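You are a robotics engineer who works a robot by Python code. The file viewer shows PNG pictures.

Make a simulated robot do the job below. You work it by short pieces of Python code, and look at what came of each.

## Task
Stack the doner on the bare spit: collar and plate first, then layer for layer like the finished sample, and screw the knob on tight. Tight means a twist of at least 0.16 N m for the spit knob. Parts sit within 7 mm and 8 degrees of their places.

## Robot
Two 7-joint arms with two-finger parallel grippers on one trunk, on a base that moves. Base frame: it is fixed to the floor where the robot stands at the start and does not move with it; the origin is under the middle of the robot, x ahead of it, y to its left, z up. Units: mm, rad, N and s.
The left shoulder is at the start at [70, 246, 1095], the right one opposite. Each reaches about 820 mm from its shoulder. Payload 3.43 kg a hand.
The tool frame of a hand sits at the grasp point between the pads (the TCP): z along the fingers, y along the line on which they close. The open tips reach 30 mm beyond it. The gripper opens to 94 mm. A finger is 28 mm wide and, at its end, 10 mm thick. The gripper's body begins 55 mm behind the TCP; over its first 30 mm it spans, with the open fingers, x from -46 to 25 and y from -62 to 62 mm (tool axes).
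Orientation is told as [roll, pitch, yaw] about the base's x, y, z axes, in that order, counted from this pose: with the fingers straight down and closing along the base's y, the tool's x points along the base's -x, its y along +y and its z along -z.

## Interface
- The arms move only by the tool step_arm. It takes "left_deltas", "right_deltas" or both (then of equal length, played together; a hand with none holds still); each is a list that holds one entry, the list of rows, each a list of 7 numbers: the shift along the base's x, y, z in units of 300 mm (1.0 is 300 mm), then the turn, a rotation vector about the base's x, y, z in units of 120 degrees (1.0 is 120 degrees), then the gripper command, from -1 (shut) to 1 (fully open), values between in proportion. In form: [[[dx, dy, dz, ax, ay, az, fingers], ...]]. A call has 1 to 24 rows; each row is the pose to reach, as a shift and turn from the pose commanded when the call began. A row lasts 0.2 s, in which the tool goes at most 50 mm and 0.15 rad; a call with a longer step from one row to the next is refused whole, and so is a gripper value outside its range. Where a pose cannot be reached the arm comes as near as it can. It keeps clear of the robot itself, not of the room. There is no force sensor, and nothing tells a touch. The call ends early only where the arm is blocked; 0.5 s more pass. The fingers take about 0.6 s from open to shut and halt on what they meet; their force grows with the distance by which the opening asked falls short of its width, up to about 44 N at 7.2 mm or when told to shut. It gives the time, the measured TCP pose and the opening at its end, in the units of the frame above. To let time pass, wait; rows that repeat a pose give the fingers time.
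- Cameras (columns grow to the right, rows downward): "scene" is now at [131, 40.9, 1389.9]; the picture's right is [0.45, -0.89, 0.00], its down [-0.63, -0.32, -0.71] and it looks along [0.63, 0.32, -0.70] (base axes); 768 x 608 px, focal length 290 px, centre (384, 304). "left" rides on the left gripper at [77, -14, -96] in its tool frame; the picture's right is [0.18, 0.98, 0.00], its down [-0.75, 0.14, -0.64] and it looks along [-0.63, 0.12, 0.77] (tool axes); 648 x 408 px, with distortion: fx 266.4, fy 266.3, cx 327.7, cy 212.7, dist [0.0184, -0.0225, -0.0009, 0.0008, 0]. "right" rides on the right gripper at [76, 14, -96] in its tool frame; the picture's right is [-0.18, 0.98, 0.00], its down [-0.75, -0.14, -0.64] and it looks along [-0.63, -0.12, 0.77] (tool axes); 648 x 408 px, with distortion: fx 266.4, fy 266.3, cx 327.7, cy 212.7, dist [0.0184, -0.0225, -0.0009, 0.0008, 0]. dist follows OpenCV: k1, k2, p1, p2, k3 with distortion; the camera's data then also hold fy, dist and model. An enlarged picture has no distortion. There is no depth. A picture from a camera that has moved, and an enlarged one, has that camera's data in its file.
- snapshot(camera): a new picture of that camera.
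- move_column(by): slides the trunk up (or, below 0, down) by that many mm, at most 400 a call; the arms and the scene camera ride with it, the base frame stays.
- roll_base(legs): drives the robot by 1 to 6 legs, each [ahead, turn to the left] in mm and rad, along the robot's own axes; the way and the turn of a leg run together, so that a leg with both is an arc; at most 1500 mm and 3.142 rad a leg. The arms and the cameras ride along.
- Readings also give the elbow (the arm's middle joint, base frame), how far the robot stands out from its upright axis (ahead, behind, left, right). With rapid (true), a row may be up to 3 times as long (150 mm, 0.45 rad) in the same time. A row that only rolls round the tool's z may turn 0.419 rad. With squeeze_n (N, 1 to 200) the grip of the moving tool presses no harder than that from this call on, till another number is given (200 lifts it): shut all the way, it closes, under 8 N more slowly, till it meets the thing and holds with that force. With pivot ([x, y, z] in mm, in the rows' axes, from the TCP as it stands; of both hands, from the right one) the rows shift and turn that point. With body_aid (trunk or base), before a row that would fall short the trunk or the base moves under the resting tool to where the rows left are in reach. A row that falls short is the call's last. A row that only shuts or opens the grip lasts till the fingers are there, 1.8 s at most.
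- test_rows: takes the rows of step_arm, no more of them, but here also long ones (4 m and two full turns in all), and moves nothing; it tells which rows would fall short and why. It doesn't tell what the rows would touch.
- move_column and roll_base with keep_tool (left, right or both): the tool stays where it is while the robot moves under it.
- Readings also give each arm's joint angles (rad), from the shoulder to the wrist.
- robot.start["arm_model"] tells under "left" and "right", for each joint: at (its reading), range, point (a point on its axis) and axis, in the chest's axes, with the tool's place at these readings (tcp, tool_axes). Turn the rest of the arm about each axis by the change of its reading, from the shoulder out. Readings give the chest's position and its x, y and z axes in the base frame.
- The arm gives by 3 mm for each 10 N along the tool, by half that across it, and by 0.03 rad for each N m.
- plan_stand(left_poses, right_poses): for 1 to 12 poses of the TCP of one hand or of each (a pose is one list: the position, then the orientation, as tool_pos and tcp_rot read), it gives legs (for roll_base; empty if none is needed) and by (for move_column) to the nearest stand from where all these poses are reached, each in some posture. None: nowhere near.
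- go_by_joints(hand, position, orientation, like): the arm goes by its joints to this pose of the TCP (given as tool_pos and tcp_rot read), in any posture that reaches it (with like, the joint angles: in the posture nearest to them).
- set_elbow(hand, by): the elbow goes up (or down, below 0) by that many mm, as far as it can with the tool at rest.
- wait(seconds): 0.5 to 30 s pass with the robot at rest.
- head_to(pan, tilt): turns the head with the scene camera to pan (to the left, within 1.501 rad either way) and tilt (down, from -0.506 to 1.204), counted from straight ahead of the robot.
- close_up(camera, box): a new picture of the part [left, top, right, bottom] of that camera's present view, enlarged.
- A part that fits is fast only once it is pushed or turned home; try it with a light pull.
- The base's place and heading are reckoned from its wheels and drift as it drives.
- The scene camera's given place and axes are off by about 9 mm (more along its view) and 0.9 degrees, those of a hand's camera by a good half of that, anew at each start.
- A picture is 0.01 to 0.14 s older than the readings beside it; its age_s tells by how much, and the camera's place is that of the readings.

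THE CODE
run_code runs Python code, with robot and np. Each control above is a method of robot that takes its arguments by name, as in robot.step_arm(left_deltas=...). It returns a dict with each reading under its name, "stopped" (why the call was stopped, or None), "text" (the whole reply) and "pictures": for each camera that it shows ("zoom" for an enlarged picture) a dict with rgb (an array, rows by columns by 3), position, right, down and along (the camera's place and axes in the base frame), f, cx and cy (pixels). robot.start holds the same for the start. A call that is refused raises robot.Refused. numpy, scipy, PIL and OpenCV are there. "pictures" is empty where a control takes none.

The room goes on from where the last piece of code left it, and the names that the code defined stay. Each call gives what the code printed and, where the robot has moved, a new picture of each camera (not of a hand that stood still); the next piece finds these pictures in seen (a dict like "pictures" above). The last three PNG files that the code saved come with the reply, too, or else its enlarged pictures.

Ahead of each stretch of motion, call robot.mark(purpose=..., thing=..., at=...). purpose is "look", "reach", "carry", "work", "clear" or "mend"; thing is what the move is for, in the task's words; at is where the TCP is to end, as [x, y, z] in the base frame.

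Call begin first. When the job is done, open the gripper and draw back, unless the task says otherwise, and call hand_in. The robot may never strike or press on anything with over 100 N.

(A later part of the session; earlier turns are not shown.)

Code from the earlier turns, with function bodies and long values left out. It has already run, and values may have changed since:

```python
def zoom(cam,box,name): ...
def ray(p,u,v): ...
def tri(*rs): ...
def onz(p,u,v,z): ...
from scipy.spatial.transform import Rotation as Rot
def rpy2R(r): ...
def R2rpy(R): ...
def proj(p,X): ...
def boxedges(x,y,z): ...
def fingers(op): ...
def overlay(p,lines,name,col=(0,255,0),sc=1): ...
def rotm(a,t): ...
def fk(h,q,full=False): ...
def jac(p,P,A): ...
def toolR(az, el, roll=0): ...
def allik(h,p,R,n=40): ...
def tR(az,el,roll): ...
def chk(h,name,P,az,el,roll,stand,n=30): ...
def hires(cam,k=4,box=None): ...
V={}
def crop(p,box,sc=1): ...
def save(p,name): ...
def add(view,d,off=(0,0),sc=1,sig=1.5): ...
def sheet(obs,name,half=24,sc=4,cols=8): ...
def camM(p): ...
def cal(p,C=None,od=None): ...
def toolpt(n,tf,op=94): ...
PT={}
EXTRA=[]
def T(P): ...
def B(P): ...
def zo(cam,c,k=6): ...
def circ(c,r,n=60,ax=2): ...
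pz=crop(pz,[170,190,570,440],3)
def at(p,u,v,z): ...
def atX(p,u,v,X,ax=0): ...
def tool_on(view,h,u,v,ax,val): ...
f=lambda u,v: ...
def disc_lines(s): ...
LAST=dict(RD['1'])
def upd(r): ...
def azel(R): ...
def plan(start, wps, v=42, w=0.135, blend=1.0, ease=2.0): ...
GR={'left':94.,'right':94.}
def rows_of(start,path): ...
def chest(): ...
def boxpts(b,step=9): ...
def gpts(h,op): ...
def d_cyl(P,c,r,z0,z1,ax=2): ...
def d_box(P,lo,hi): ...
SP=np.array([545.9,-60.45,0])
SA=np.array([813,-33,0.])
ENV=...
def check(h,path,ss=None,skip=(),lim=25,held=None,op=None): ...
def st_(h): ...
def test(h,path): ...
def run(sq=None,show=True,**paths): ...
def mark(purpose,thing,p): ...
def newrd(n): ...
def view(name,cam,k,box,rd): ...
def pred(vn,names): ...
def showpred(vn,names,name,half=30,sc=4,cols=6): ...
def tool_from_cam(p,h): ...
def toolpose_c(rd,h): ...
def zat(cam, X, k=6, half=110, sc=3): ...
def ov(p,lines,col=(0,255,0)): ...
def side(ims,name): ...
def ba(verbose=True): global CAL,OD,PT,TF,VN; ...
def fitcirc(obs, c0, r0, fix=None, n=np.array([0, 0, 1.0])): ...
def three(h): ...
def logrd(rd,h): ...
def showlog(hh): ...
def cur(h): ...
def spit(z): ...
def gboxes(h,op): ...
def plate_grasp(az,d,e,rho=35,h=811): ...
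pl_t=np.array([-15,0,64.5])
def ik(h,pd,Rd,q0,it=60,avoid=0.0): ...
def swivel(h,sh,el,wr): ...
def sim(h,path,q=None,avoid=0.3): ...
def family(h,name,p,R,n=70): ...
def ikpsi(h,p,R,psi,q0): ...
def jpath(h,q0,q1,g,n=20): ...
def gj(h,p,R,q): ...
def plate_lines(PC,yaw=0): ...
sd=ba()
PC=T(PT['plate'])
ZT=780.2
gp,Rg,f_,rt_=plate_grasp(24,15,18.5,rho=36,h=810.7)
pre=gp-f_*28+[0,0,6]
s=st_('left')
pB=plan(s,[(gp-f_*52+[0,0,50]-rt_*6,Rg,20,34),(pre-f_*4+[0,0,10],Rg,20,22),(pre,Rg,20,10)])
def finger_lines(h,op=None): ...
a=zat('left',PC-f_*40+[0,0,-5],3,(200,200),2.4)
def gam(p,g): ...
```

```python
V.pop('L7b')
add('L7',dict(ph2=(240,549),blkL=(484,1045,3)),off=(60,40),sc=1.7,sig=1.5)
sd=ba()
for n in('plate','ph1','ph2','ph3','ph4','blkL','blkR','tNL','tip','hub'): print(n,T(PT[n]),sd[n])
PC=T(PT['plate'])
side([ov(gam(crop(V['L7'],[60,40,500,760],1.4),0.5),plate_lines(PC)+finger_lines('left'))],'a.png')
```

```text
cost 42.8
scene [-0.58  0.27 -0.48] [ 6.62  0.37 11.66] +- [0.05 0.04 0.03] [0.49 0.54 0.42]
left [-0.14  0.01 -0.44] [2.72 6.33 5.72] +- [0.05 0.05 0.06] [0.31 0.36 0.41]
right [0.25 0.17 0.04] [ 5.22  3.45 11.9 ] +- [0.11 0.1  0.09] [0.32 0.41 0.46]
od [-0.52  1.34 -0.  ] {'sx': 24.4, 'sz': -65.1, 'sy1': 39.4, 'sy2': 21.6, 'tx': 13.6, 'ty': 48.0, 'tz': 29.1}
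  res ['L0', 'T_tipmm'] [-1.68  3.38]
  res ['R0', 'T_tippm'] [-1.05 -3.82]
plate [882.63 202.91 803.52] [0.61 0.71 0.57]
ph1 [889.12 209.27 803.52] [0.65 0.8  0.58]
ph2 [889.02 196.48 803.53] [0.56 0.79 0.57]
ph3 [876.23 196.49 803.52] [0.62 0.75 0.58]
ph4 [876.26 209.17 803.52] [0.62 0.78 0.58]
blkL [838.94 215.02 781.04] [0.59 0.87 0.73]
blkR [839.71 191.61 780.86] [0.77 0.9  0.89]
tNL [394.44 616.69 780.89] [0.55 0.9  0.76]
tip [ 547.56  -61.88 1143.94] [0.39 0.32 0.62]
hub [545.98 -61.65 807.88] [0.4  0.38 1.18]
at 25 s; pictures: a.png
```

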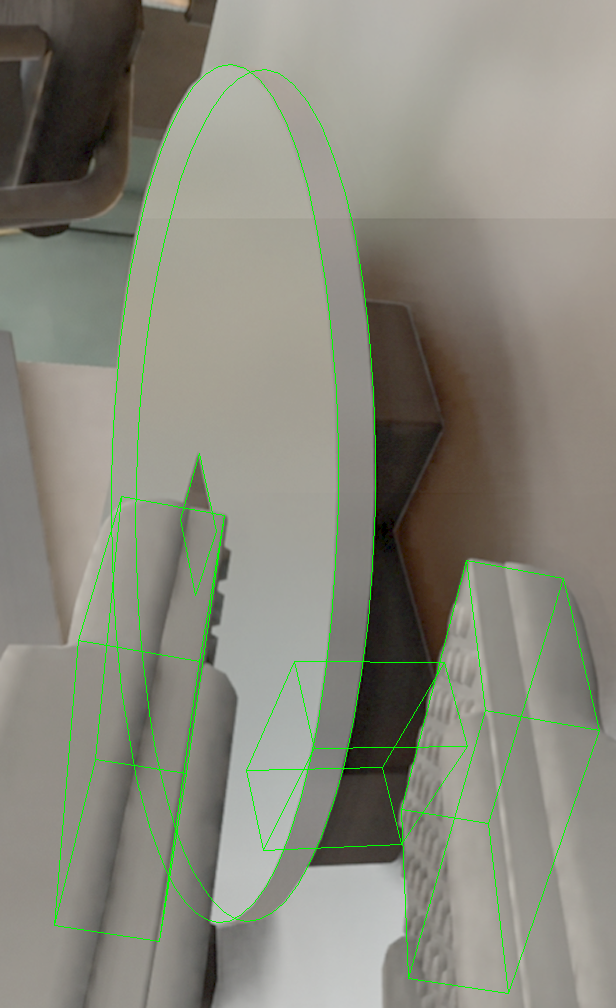

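```python
ZT=780.6
gp,Rg,f_,rt_=plate_grasp(24,15,18.5,rho=35.5,h=811.2)
s=st_('left')
pB=plan(s,[(gp-f_*20,Rg,20,10),(gp,Rg,20,9)],blend=0.7);sB=check('left',pB)
r=run(left=pB)
a=zat('left',PC-f_*40+[0,0,-5],3,(200,200),2.4)
side([ov(gam(a,0.6),plate_lines(PC)+finger_lines('left'))],'a.png')
```

```text
rows 5 ikerr 0.0 limit margin [1.28 0.4  2.07 0.89 2.44 1.7  2.55] min|q6| 1.07 q [ 1.61 -0.    0.49  0.92  0.42  1.07  0.41] elbow [ 434.  211. 1082.]
 near: table/hand 2@2, plate/hand 4@4, block/hand 5@4, table/arm 15@4, lrack/hand 15@4, sample/hand 15@0
left at [830.1  162.96 810.19] [23.96 18.27 89.87] err [-0.64 -0.42 -1.01] [-0.02 -0.26 -0.  ] open 19.8 q [1.602, -0.01, 0.49, 0.915, 0.414, 1.075, 0.417] elbow [ 435.  211. 1078.] chest [72.3, 13.9, 1095.6] t 26.8
at 27 s; pictures: scene, left, a.png
```

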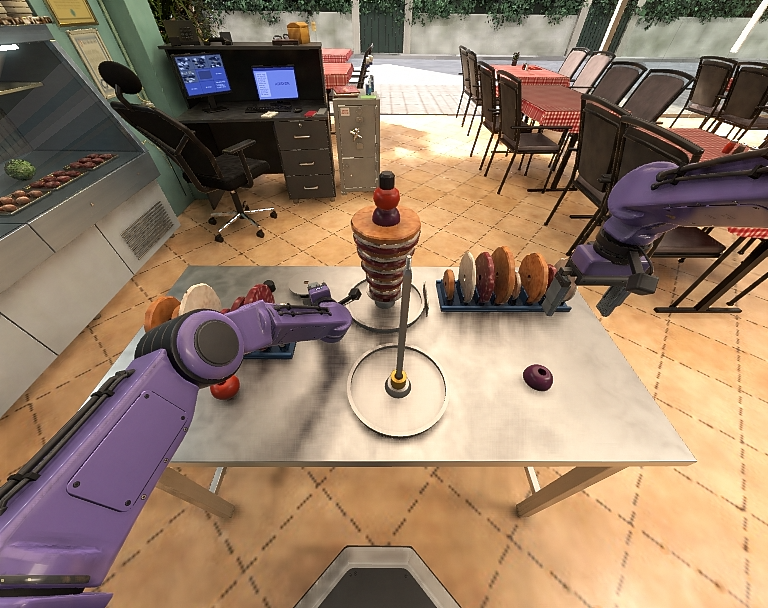

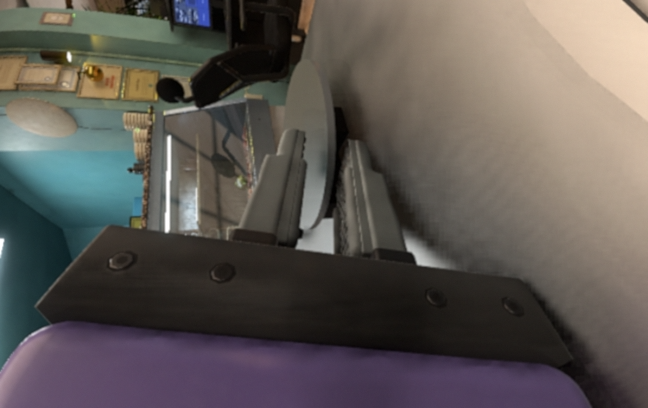

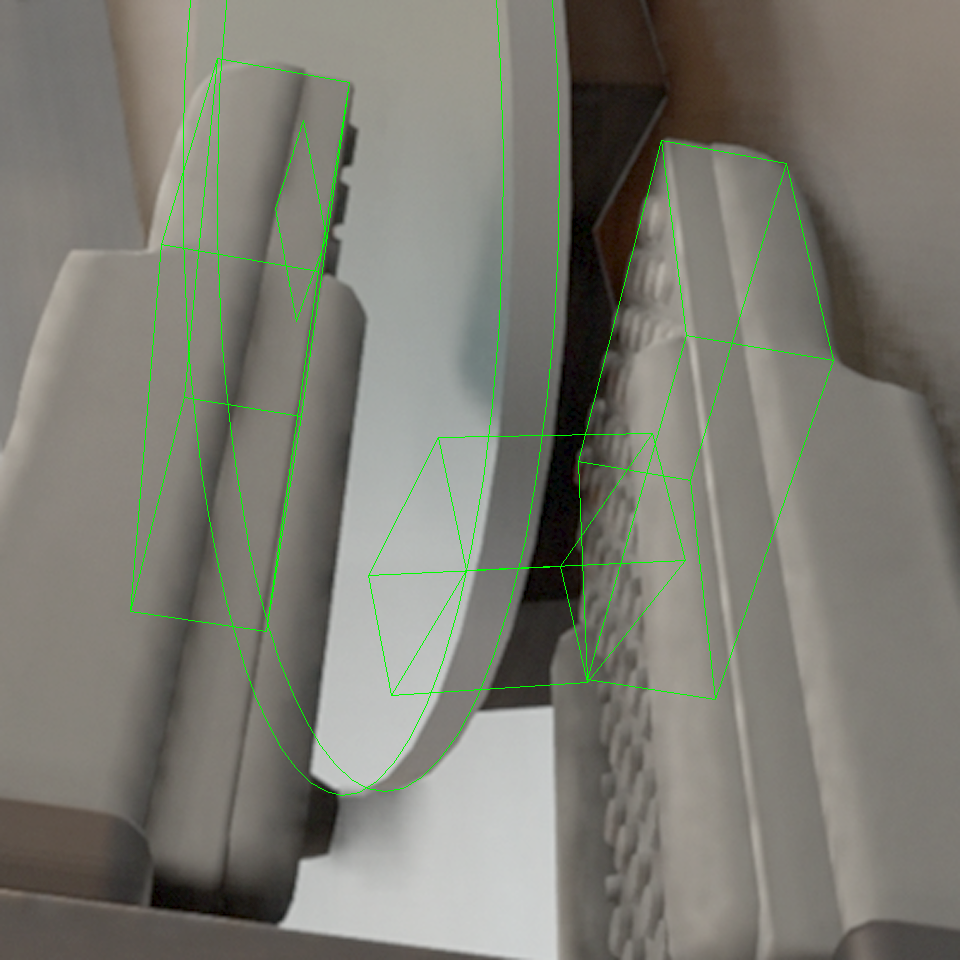

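```python
s=st_('left')
r=run(sq=32,left=[(s[0],s[1],0)])
print(LAST['left_opening'])
s=st_('left')
pC=plan(s,[(s[0]+[0,0,14],toolR(24,15,90),0,8),(s[0]+[0,0,42]-f_*2,toolR(24,3,90),0,14)],blend=0.7);check('left',pC,skip=('plate','block'),op=4)
mark("carry","plate",spit(845)-toolR(-66,0,90)@pl_t)
r=run(left=pC)
```

```text
left at [831.43 164.27 814.16] [24.02 17.29 89.84] err [1.33 1.31 3.97] [ 0.38 -0.91  0.07] open 6.9 q [1.606, -0.01, 0.485, 0.915, 0.403, 1.084, 0.426] elbow [ 431.  208. 1082.] chest [70.4, 13.2, 1095.3] t 28.4
6.9
 rows 6 ikerr 0.0 limit margin [1.32 0.33 2.08 0.88 2.46 1.57 2.46] min|q6| 1.08 q [ 1.65 -0.08  0.36  0.96  0.22  1.3   0.54] elbow [ 431.  194. 1090.]
 near: table/hand 6@0, lrack/hand 15@0, table/arm 15@0, sample/hand 16@0
left at [827.43 161.31 851.49] [24.14  4.23 89.91] err [-2.17 -2.15 -4.66] [-0.59  1.09  0.15] open 3.6 q [1.649, -0.075, 0.367, 0.974, 0.236, 1.292, 0.539] elbow [ 433.  197. 1092.] chest [71.7, 14.6, 1096.9] t 30.2
at 30 s; pictures: scene, left
```

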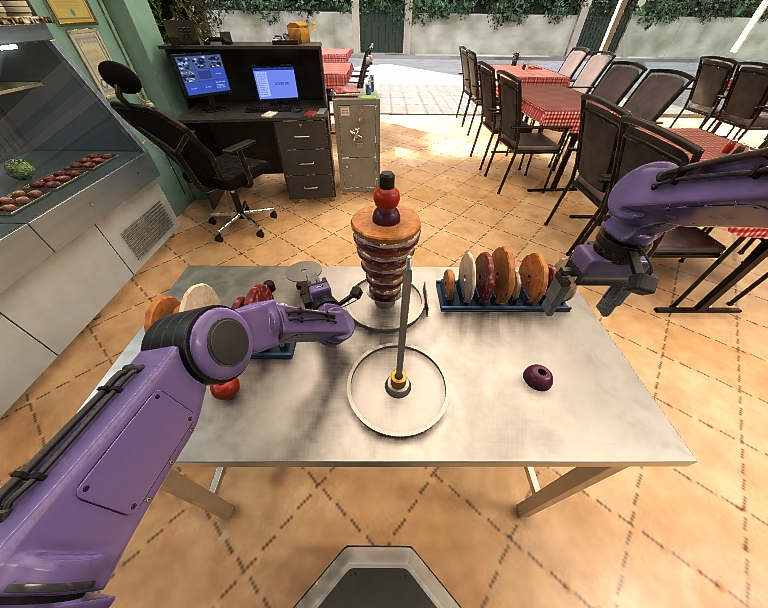

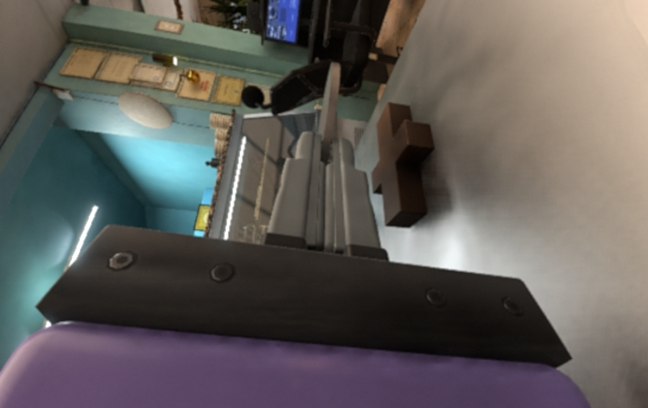

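```python
p_,R_=cur('left')
def held_lines(p,R,ct,r,th,hole=None,yaw=0,tilt=np.eye(3)):
    Ls=[circ([0,k*th/2,0],r,60,ax=1) for k in(-1,1)]
    if hole=='sq': Ls.append(np.array([[1,0,1],[1,0,-1],[-1,0,-1],[-1,0,1],[1,0,1]])*6.35@rotm([0,1,0],yaw).T+[0,-th/2,0])
    elif hole: Ls.append(circ([0,-th/2*np.sign(-R[2,1]),0],hole,40,ax=1))
    return [(L@tilt.T+ct)@R.T+p for L in Ls]
pl_t=np.array([-15,0,66.]);Ls=held_lines(p_,R_,pl_t,52,4,'sq',np.radians(24))
a=zat('left',p_+R_@[0,0,50],2,(100,200),2.4);b=zat('scene',p_+R_@pl_t,6,(150,150),3.2)
side([ov(gam(a,0.7),Ls),ov(b,Ls)],'a.png')
```

```text
at 30 s; pictures: a.png
```

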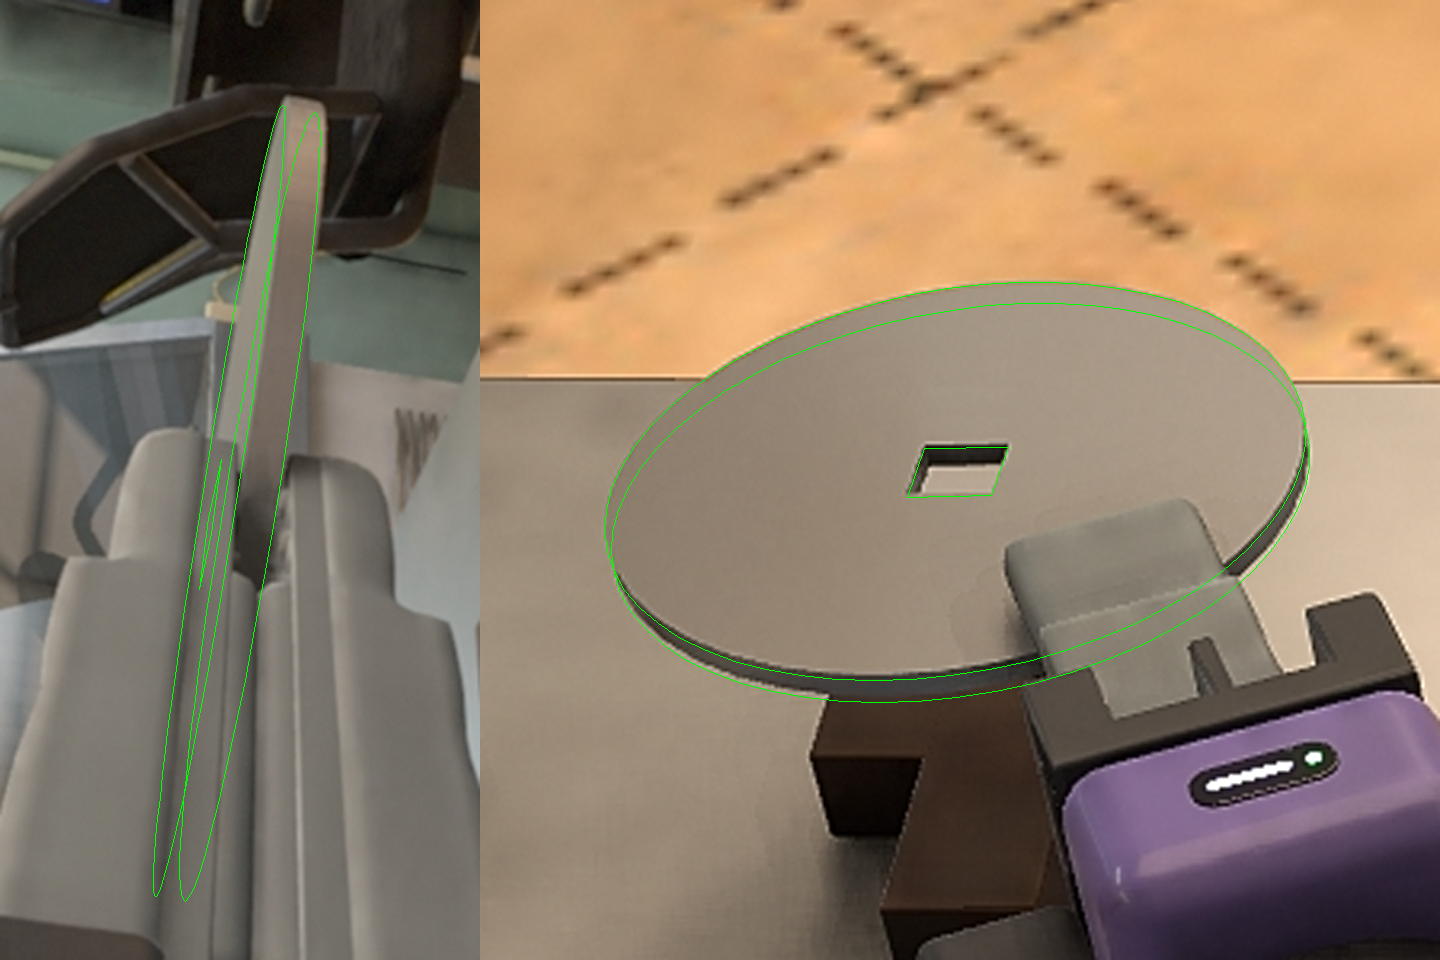

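```python
ENV.pop('plate')
pl_t=np.array([-14.5,0.3,66.7]);held=circ([0,0,0],52,40,ax=1)+pl_t
Rt=toolR(-66,0,90);top=spit(1157)-Rt@pl_t
s=st_('left')
pC=plan(s,[(gp+[-42,18,135],toolR(14,0,90),0),(np.array([695,120,1105.]),toolR(-36,0,90),0),(top+[42,40,14],Rt,0),(top,Rt,0,22)])
sC=check('left',pC,skip=('block',),held=held,op=4);print([round(x['psi']) for x in sC]);test('left',pC)
```

```text
rows 19 ikerr 0.1 limit margin [0.12 0.33 2.06 0.17 1.17 1.52 1.05] min|q6| 0.65 q [ 2.82  0.68  0.5   2.34 -1.41  0.65  1.7 ] elbow [ 243.  399. 1311.]
 near: L7/hand 15@2, sample/hand 17@0, table/arm 18@0, spit/held 23@15
[22, 20, 18, 16, 16, 17, 19, 21, 25, 30, 34, 38, 40, 42, 43, 43, 43, 43, 43]
 test: every row is in reach
at 30 s; pictures: scene
```

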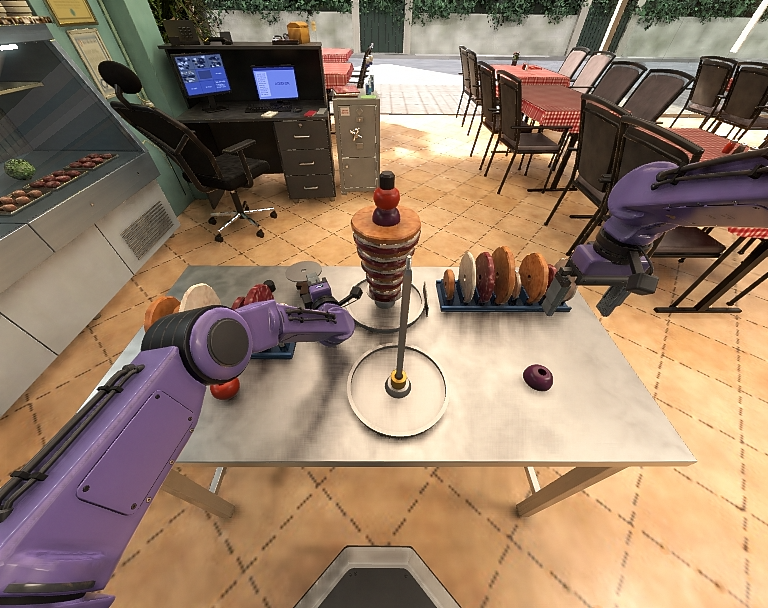

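```python
r=run(left=pC)
p_,R_=cur('left');Ls=held_lines(p_,R_,pl_t,52,4,'sq',np.radians(24))
def spit_lines(z0=900):
    a,b=spit(z0),spit(1114.3)
    return [circ(spit(1144),3.1),circ(spit(1124),4)]+[np.array([a+[i*5.9,j*5.9,0],b+[i*5.9,j*5.9,0]]) for i in(-1,1) for j in(-1,1)]+[b+np.array([[1,1,0],[1,-1,0],[-1,-1,0],[-1,1,0],[1,1,0]])*5.9]
a=zat('left',spit(1140),2,(150,200),2.2);b=zat('scene',spit(1145),6,(260,220),2)
side([ov(gam(a,0.7),Ls+spit_lines()),ov(b,Ls+spit_lines())],'a.png')
```

```text
left at [ 508.45   -7.78 1157.  ] [-66.07  -0.01  90.52] err [ 1.2  -0.92 -0.3 ] [ 0.2  -0.47 -0.07] open 3.6 q [2.733, 0.785, 0.599, 2.34, -1.391, 0.522, 1.665] elbow [ 254.  422. 1283.] chest [71.5, 14.7, 1095.5] t 34.6
at 35 s; pictures: scene, left, a.png
```

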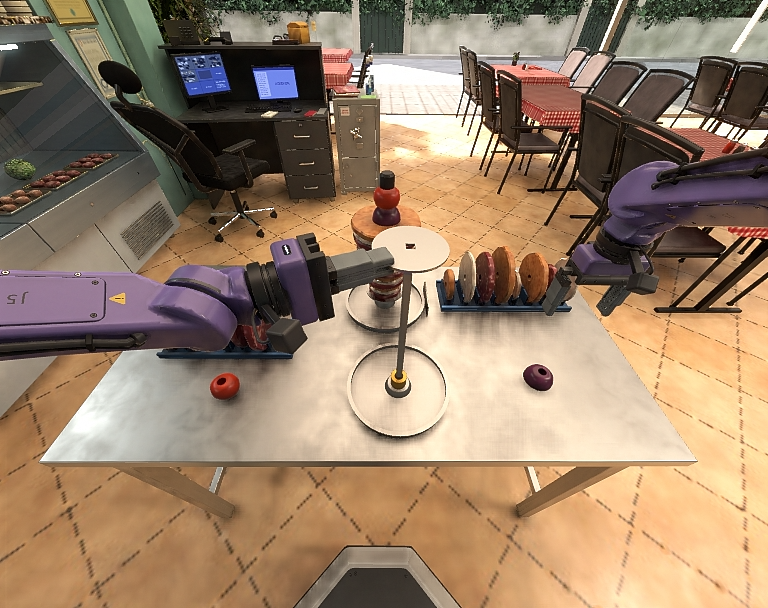

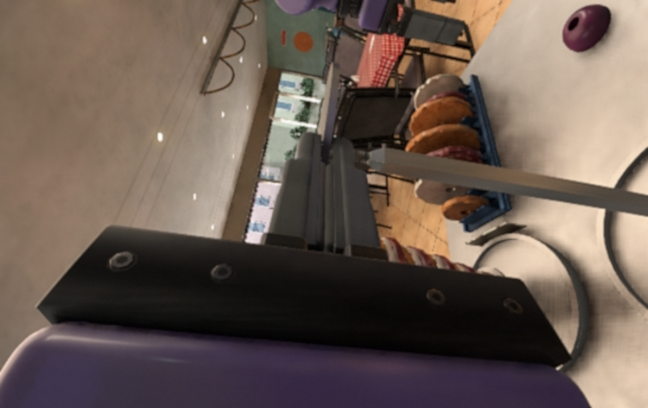

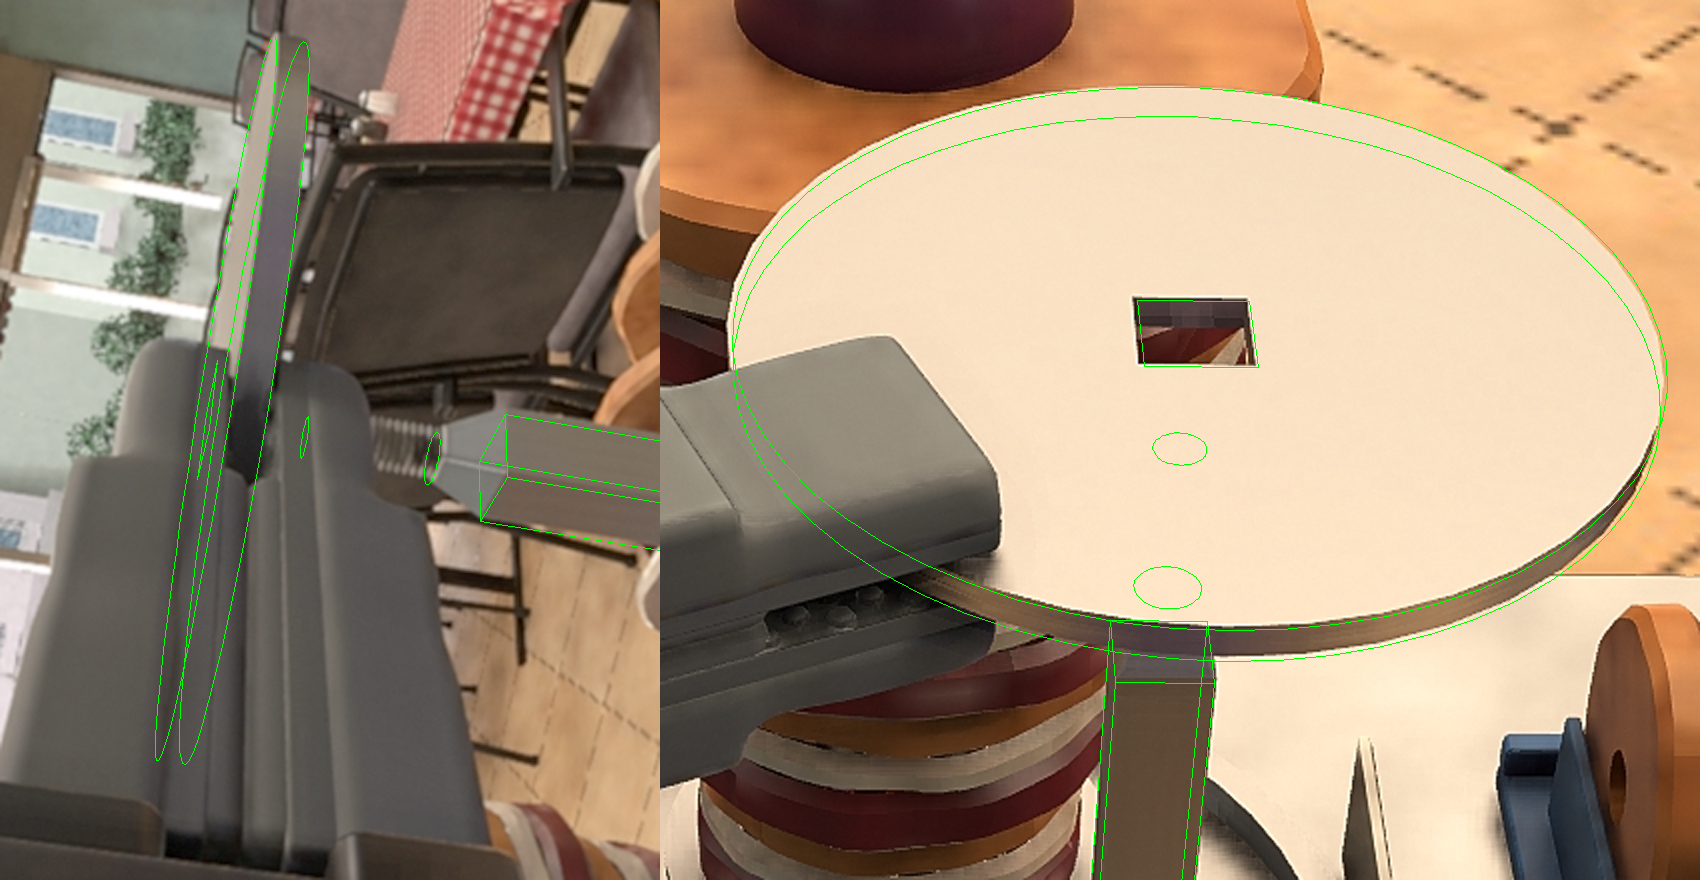

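```python
zc_=(p_+R_@(pl_t+[0,-2,0]))[2]
H=np.array([at(b,u-660,v,zc_) for u,v in((1132,296),(1248,298),(1256,366),(1139,364))]);print(H,H.mean(0))
e1=(H[0]-H[1]+H[3]-H[2])/2;e2=(H[0]-H[3]+H[1]-H[2])/2
print('yaw',np.degrees(np.arctan2(-e1[0],e1[1])),np.degrees(np.arctan2(e2[1],e2[0])))
pl_t=R_.T@(H.mean(0)-[0,0,2]-p_);print(pl_t)
s=st_('left');Rt=toolR(-66,0,90)
pD=plan(s,[(spit(1151)-Rt@pl_t,Rt,0,5),(spit(1123)-Rt@pl_t,Rt,0,10)],blend=0.6)
r=run(left=pD)
p_,R_=cur('left');Ls=held_lines(p_,R_,pl_t,52,4,'sq',np.radians(24))
b=zat('scene',spit(1126),6,(90,110),4.5)
side([ov(b,[]),ov(b,Ls+spit_lines())],'a.png')
```

```text
[[ 556.16  -55.95 1158.84]
 [ 555.9   -69.09 1158.84]
 [ 542.59  -68.92 1158.84]
 [ 542.85  -55.98 1158.84]] [ 549.38  -62.49 1158.84]
yaw -1.1589088694706597 -0.2904747827301004
[-15.22   0.31  66.6 ]
left at [ 504.6    -5.63 1123.64] [-66.06  -0.09  89.85] err [-1.85  1.57  0.34] [-0.14  0.11 -0.06] open 3.6 q [2.621, 0.815, 0.606, 2.367, -1.358, 0.555, 1.51] elbow [ 271.  431. 1265.] chest [71.7, 14.6, 1094.5] t 36.4
at 36 s; pictures: scene, left, a.png
```

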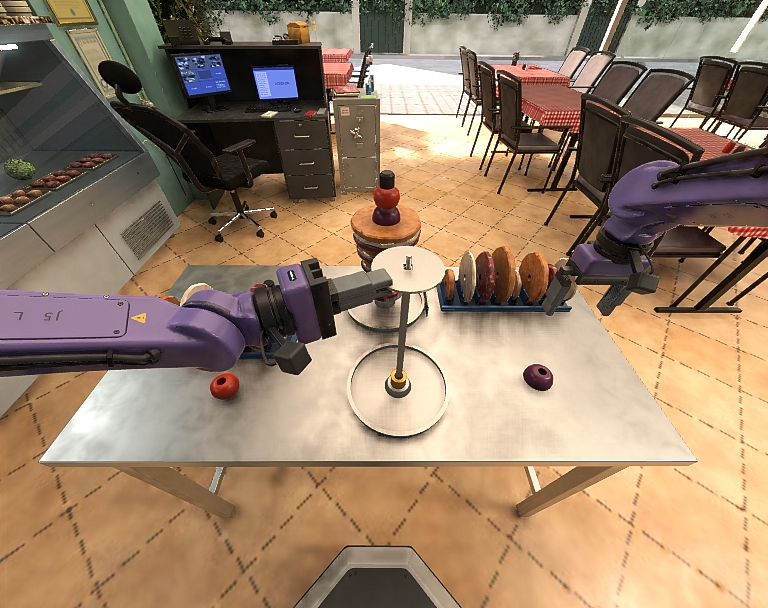

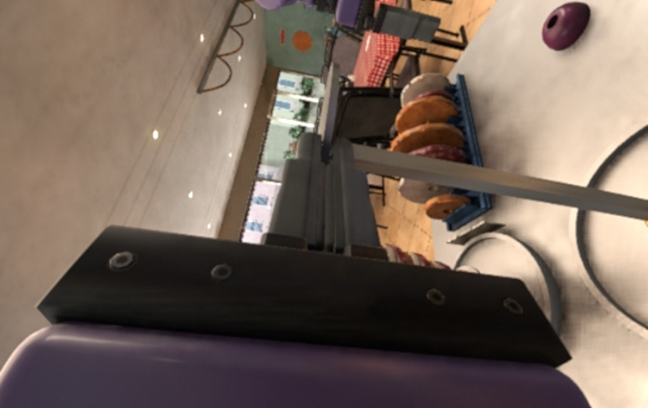

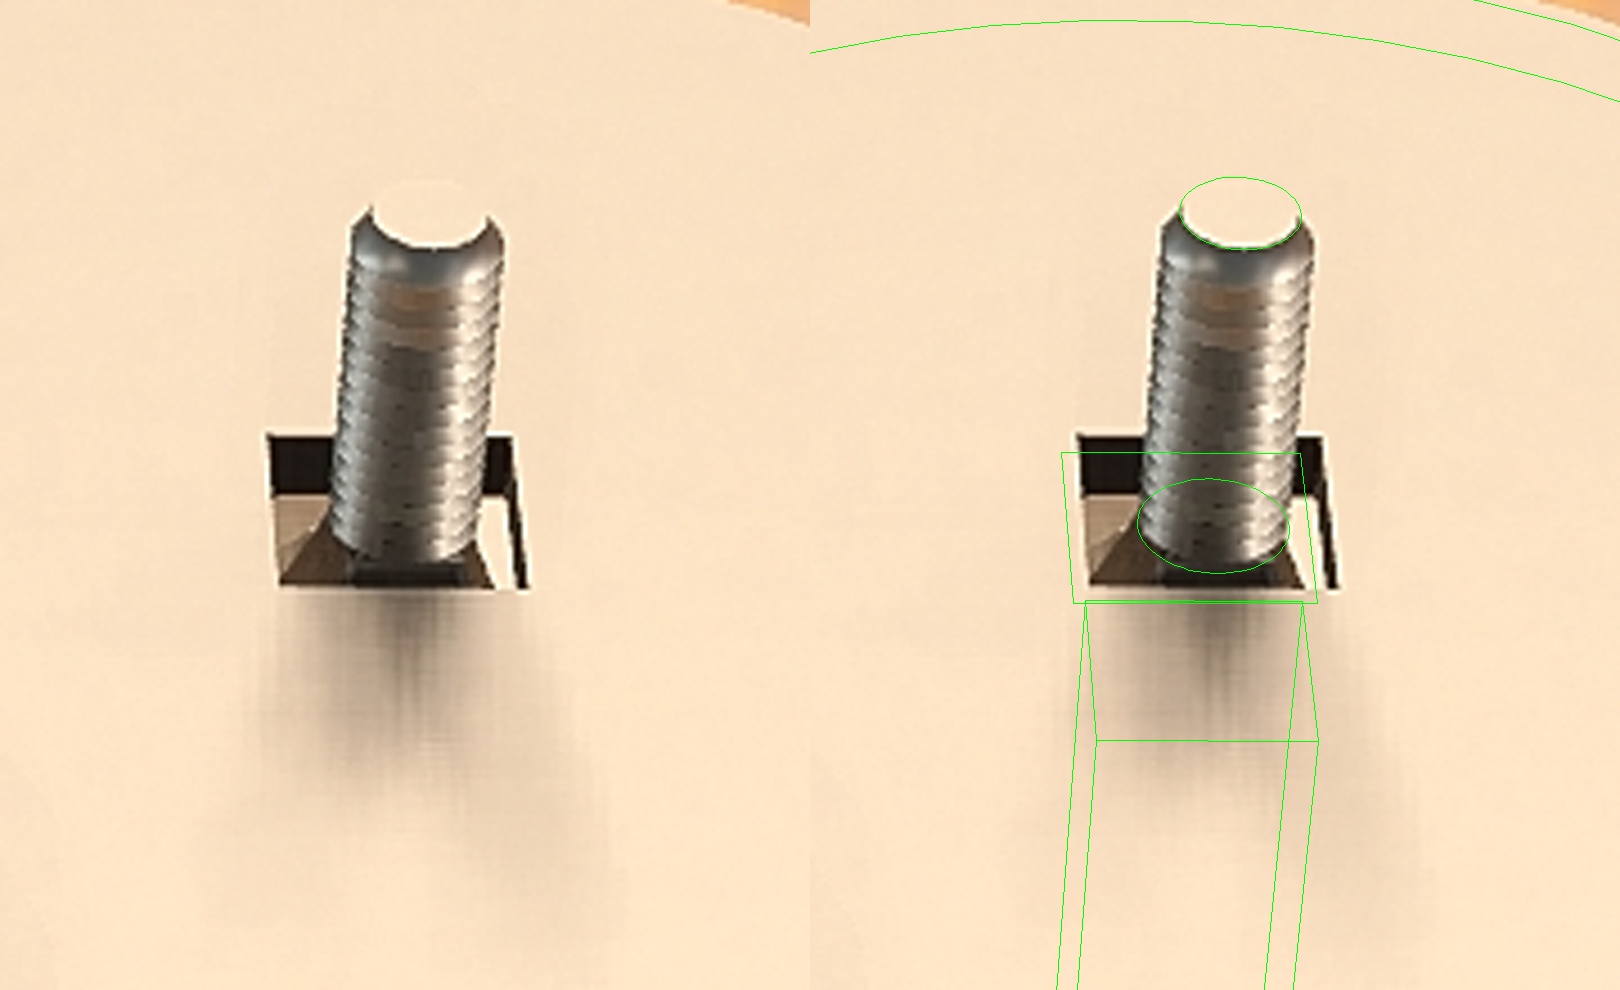

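```python
zc_=1125.3
H=np.array([at(b,u,v,zc_) for u,v in((266,434),(513,435),(529,589),(279,586))]);print(H,H.mean(0),spit(zc_))
e1=(H[0]-H[1]+H[3]-H[2])/2;e2=(H[0]-H[3]+H[1]-H[2])/2
print('yaw',np.degrees(np.arctan2(-e1[0],e1[1])),np.degrees(np.arctan2(e2[1],e2[0])))
three('left');print(pD[-1][0])
a=zat('left',spit(1060),2,(320,120),2.2)
side([ov(gam(a,0.7),Ls+spit_lines(850))],'a.png')
```

```text
[[ 553.58  -54.85 1125.3 ]
 [ 553.6   -67.99 1125.3 ]
 [ 540.57  -67.88 1125.3 ]
 [ 540.72  -54.88 1125.3 ]] [ 547.12  -61.4  1125.3 ] [ 547.46  -61.86 1125.3 ]
yaw -0.2878497255341807 -0.19881721106616534
cam [ 504.6    -5.63 1123.64] read [ 507.1    -5.64 1122.9 ] fk [ 505.64   -6.22 1122.93]
[ 506.45   -7.2  1123.31]
at 36 s; pictures: a.png
```

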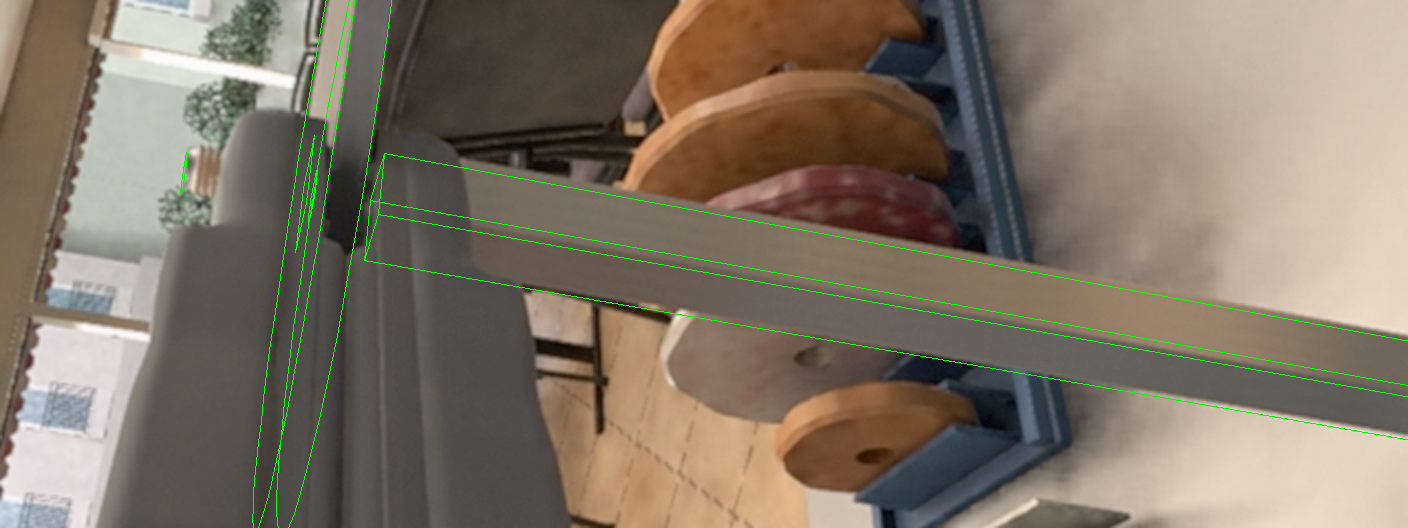

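```python
CMD={'left':(H.mean(0)-[0,0,2]-Rt@pl_t,Rt)}
c=cur('right');CMD['right']=((c[0]+T(LAST['right_tool_pos']))/2+[0,0,-0.3],c[1])
def spit(z): return np.array([547.4,-61.85,z])
SP[:2]=spit(0)[:2]
def st_(h): return (*CMD[h],GR[h])
def test(h,path):
    idx=np.unique(np.linspace(0,len(path)-1,min(24,len(path))).round().astype(int));rows=rows_of(CMD[h],path)
    print(' test:',robot.test_rows(**{h+'_deltas':[[rows[i] for i in idx]]})['text'])
ERR={'left':[],'right':[]}
def run(sq=None,show=True,**paths):
    n=max(len(p) for p in paths.values())
    k=int(np.ceil(n/24));cuts=np.linspace(0,n,k+1).round().astype(int)
    for a,b in zip(cuts[:-1],cuts[1:]):
        kw={};new={}
        for h,p in paths.items():
            p=list(p)+[p[-1]]*(n-len(p));kw[h+'_deltas']=[rows_of(CMD[h],p[a:b])];new[h]=p[b-1]
        if sq is not None: kw['squeeze_n']=sq
        r=upd(robot.step_arm(**kw))
        for h in new: CMD[h]=new[h][:2];GR[h]=new[h][2]
        if r['stopped']:
            print('STOPPED',r['stopped'],r['text'])
            for h in new: CMD[h]=cur(h)
            break
    for h,p in paths.items():
        c=cur(h);e1=c[0]-CMD[h][0];e2=T(LAST[h+'_tool_pos'])-CMD[h][0];er=np.degrees(Rot.from_matrix(c[1]@CMD[h][1].T).as_rotvec());ERR[h].append((e1,e2,er))
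        if show: print(h,'at',CMD[h][0].round(1),'cam',e1.round(1),'read',e2.round(1),'rot',er.round(1),'open',LAST[h+'_opening'],'q',np.array(LAST[h+'_joint angles']),'psi %.0f'%sim(h,[(*c,0)])[0]['psi'],'t',LAST['time_s'])
        if np.abs(e1+e2).max()>8: print('!!! large pose error',h)
    return r
pD=plan(st_('left'),[(spit(1120)-Rt@pl_t,Rt,0,3),(spit(1106)-Rt@pl_t,Rt,0,6),(spit(1085)-Rt@pl_t,Rt,0,12)],blend=0.6)
r=run(sq=25,left=pD)
p_,R_=CMD['left'];Ls=held_lines(p_,R_,pl_t,52,4,'sq',np.radians(24))
b=zat('scene',spit(1090),6,(240,200),2)
side([ov(b,Ls+spit_lines(1087))],'a.png')
```

```text
left at [ 506.4   -7.2 1085.3] cam [0.3 1.6 0.9] read [0.2 0.8 0.1] rot [-0.2  0.  -0.1] open 3.6 q [ 2.51  0.8   0.58  2.37 -1.39  0.65  1.38] psi 54 t 38.2
at 38 s; pictures: scene, left, a.png
```

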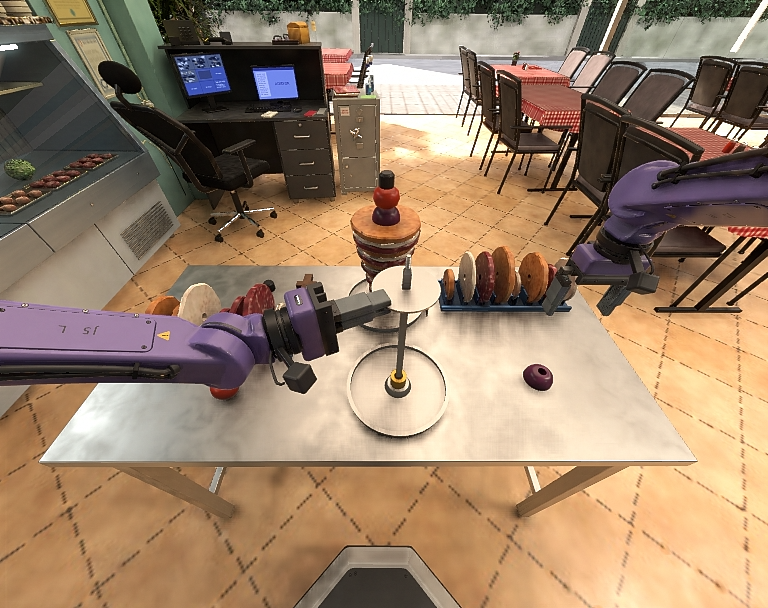

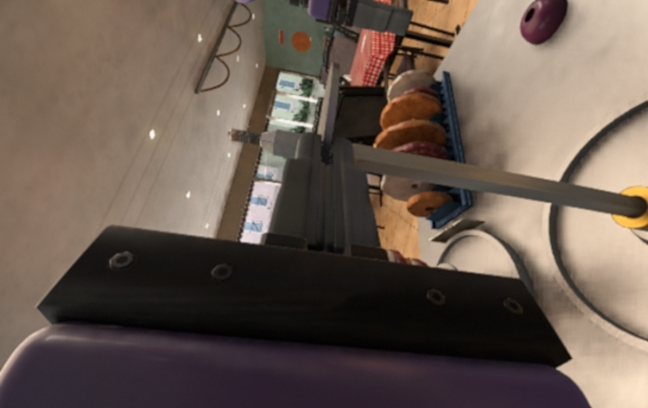

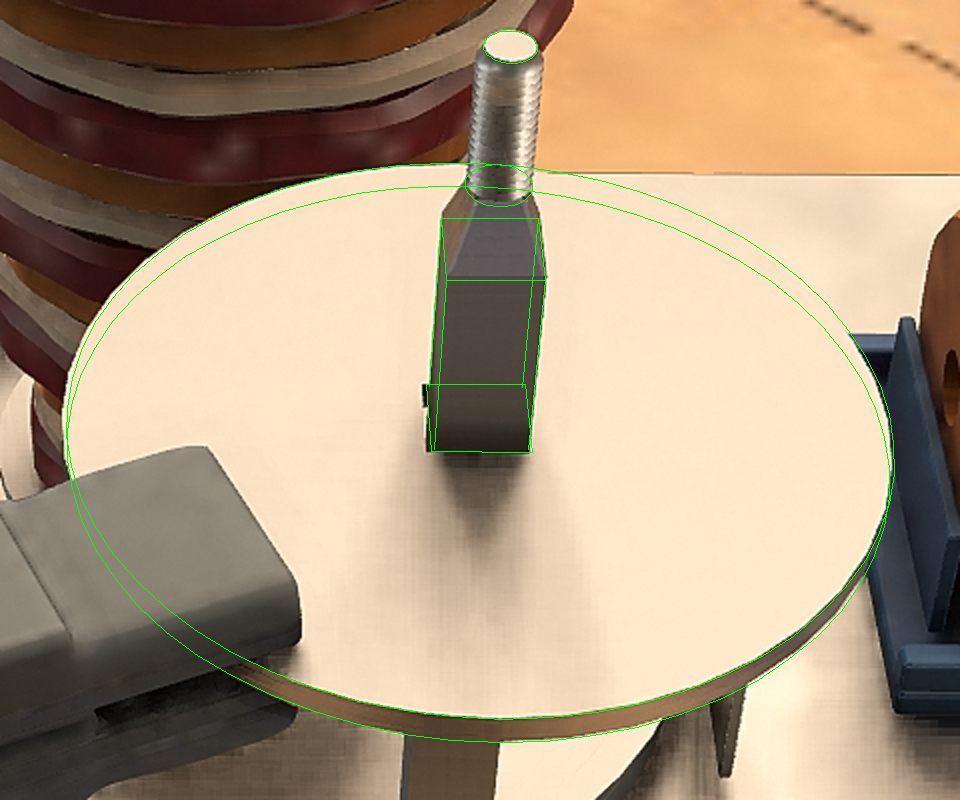

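```python
Rl_=toolR(-66,2.5,90);o_=np.array([0,-0.3,0])
pD=plan(st_('left'),[(spit(1070)+o_-Rt@pl_t,Rt,0,20),(spit(900)+o_-Rt@pl_t,Rt,0,28),(spit(855)+o_-Rl_@pl_t,Rl_,0,22),(spit(840.5)+o_-Rl_@pl_t,Rl_,0,9)]);sD=check('left',pD,op=4)
r=run(left=pD)
p_,R_=CMD['left'];Ls=held_lines(p_,R_,pl_t,52,4,'sq',np.radians(24))
a=zat('left',spit(835),2,(150,200),2);b=zat('scene',spit(840),6,(200,160),2.5)
side([ov(gam(a,0.7),Ls),ov(b,Ls)],'a.png')
```

```text
rows 13 ikerr 0.1 limit margin [0.46 0.98 1.98 0.14 1.18 1.81 1.64] min|q6| 0.66 q [ 1.75  0.58  0.56  2.03 -1.68  1.05  0.97] elbow [ 396.  372. 1115.]
 near: tray/hand 12@11, table/arm 12@12, table/hand 18@12, hub/hand 20@12
left at [506.4  -7.6 843.7] cam [-0.1  1.1  0. ] read [-0.3  1.3 -0.6] rot [-0.1  0.4  0. ] open 3.6 q [ 1.76  0.58  0.56  2.04 -1.68  1.04  0.98] psi 52 t 41.1
at 41 s; pictures: scene, left, a.png
```

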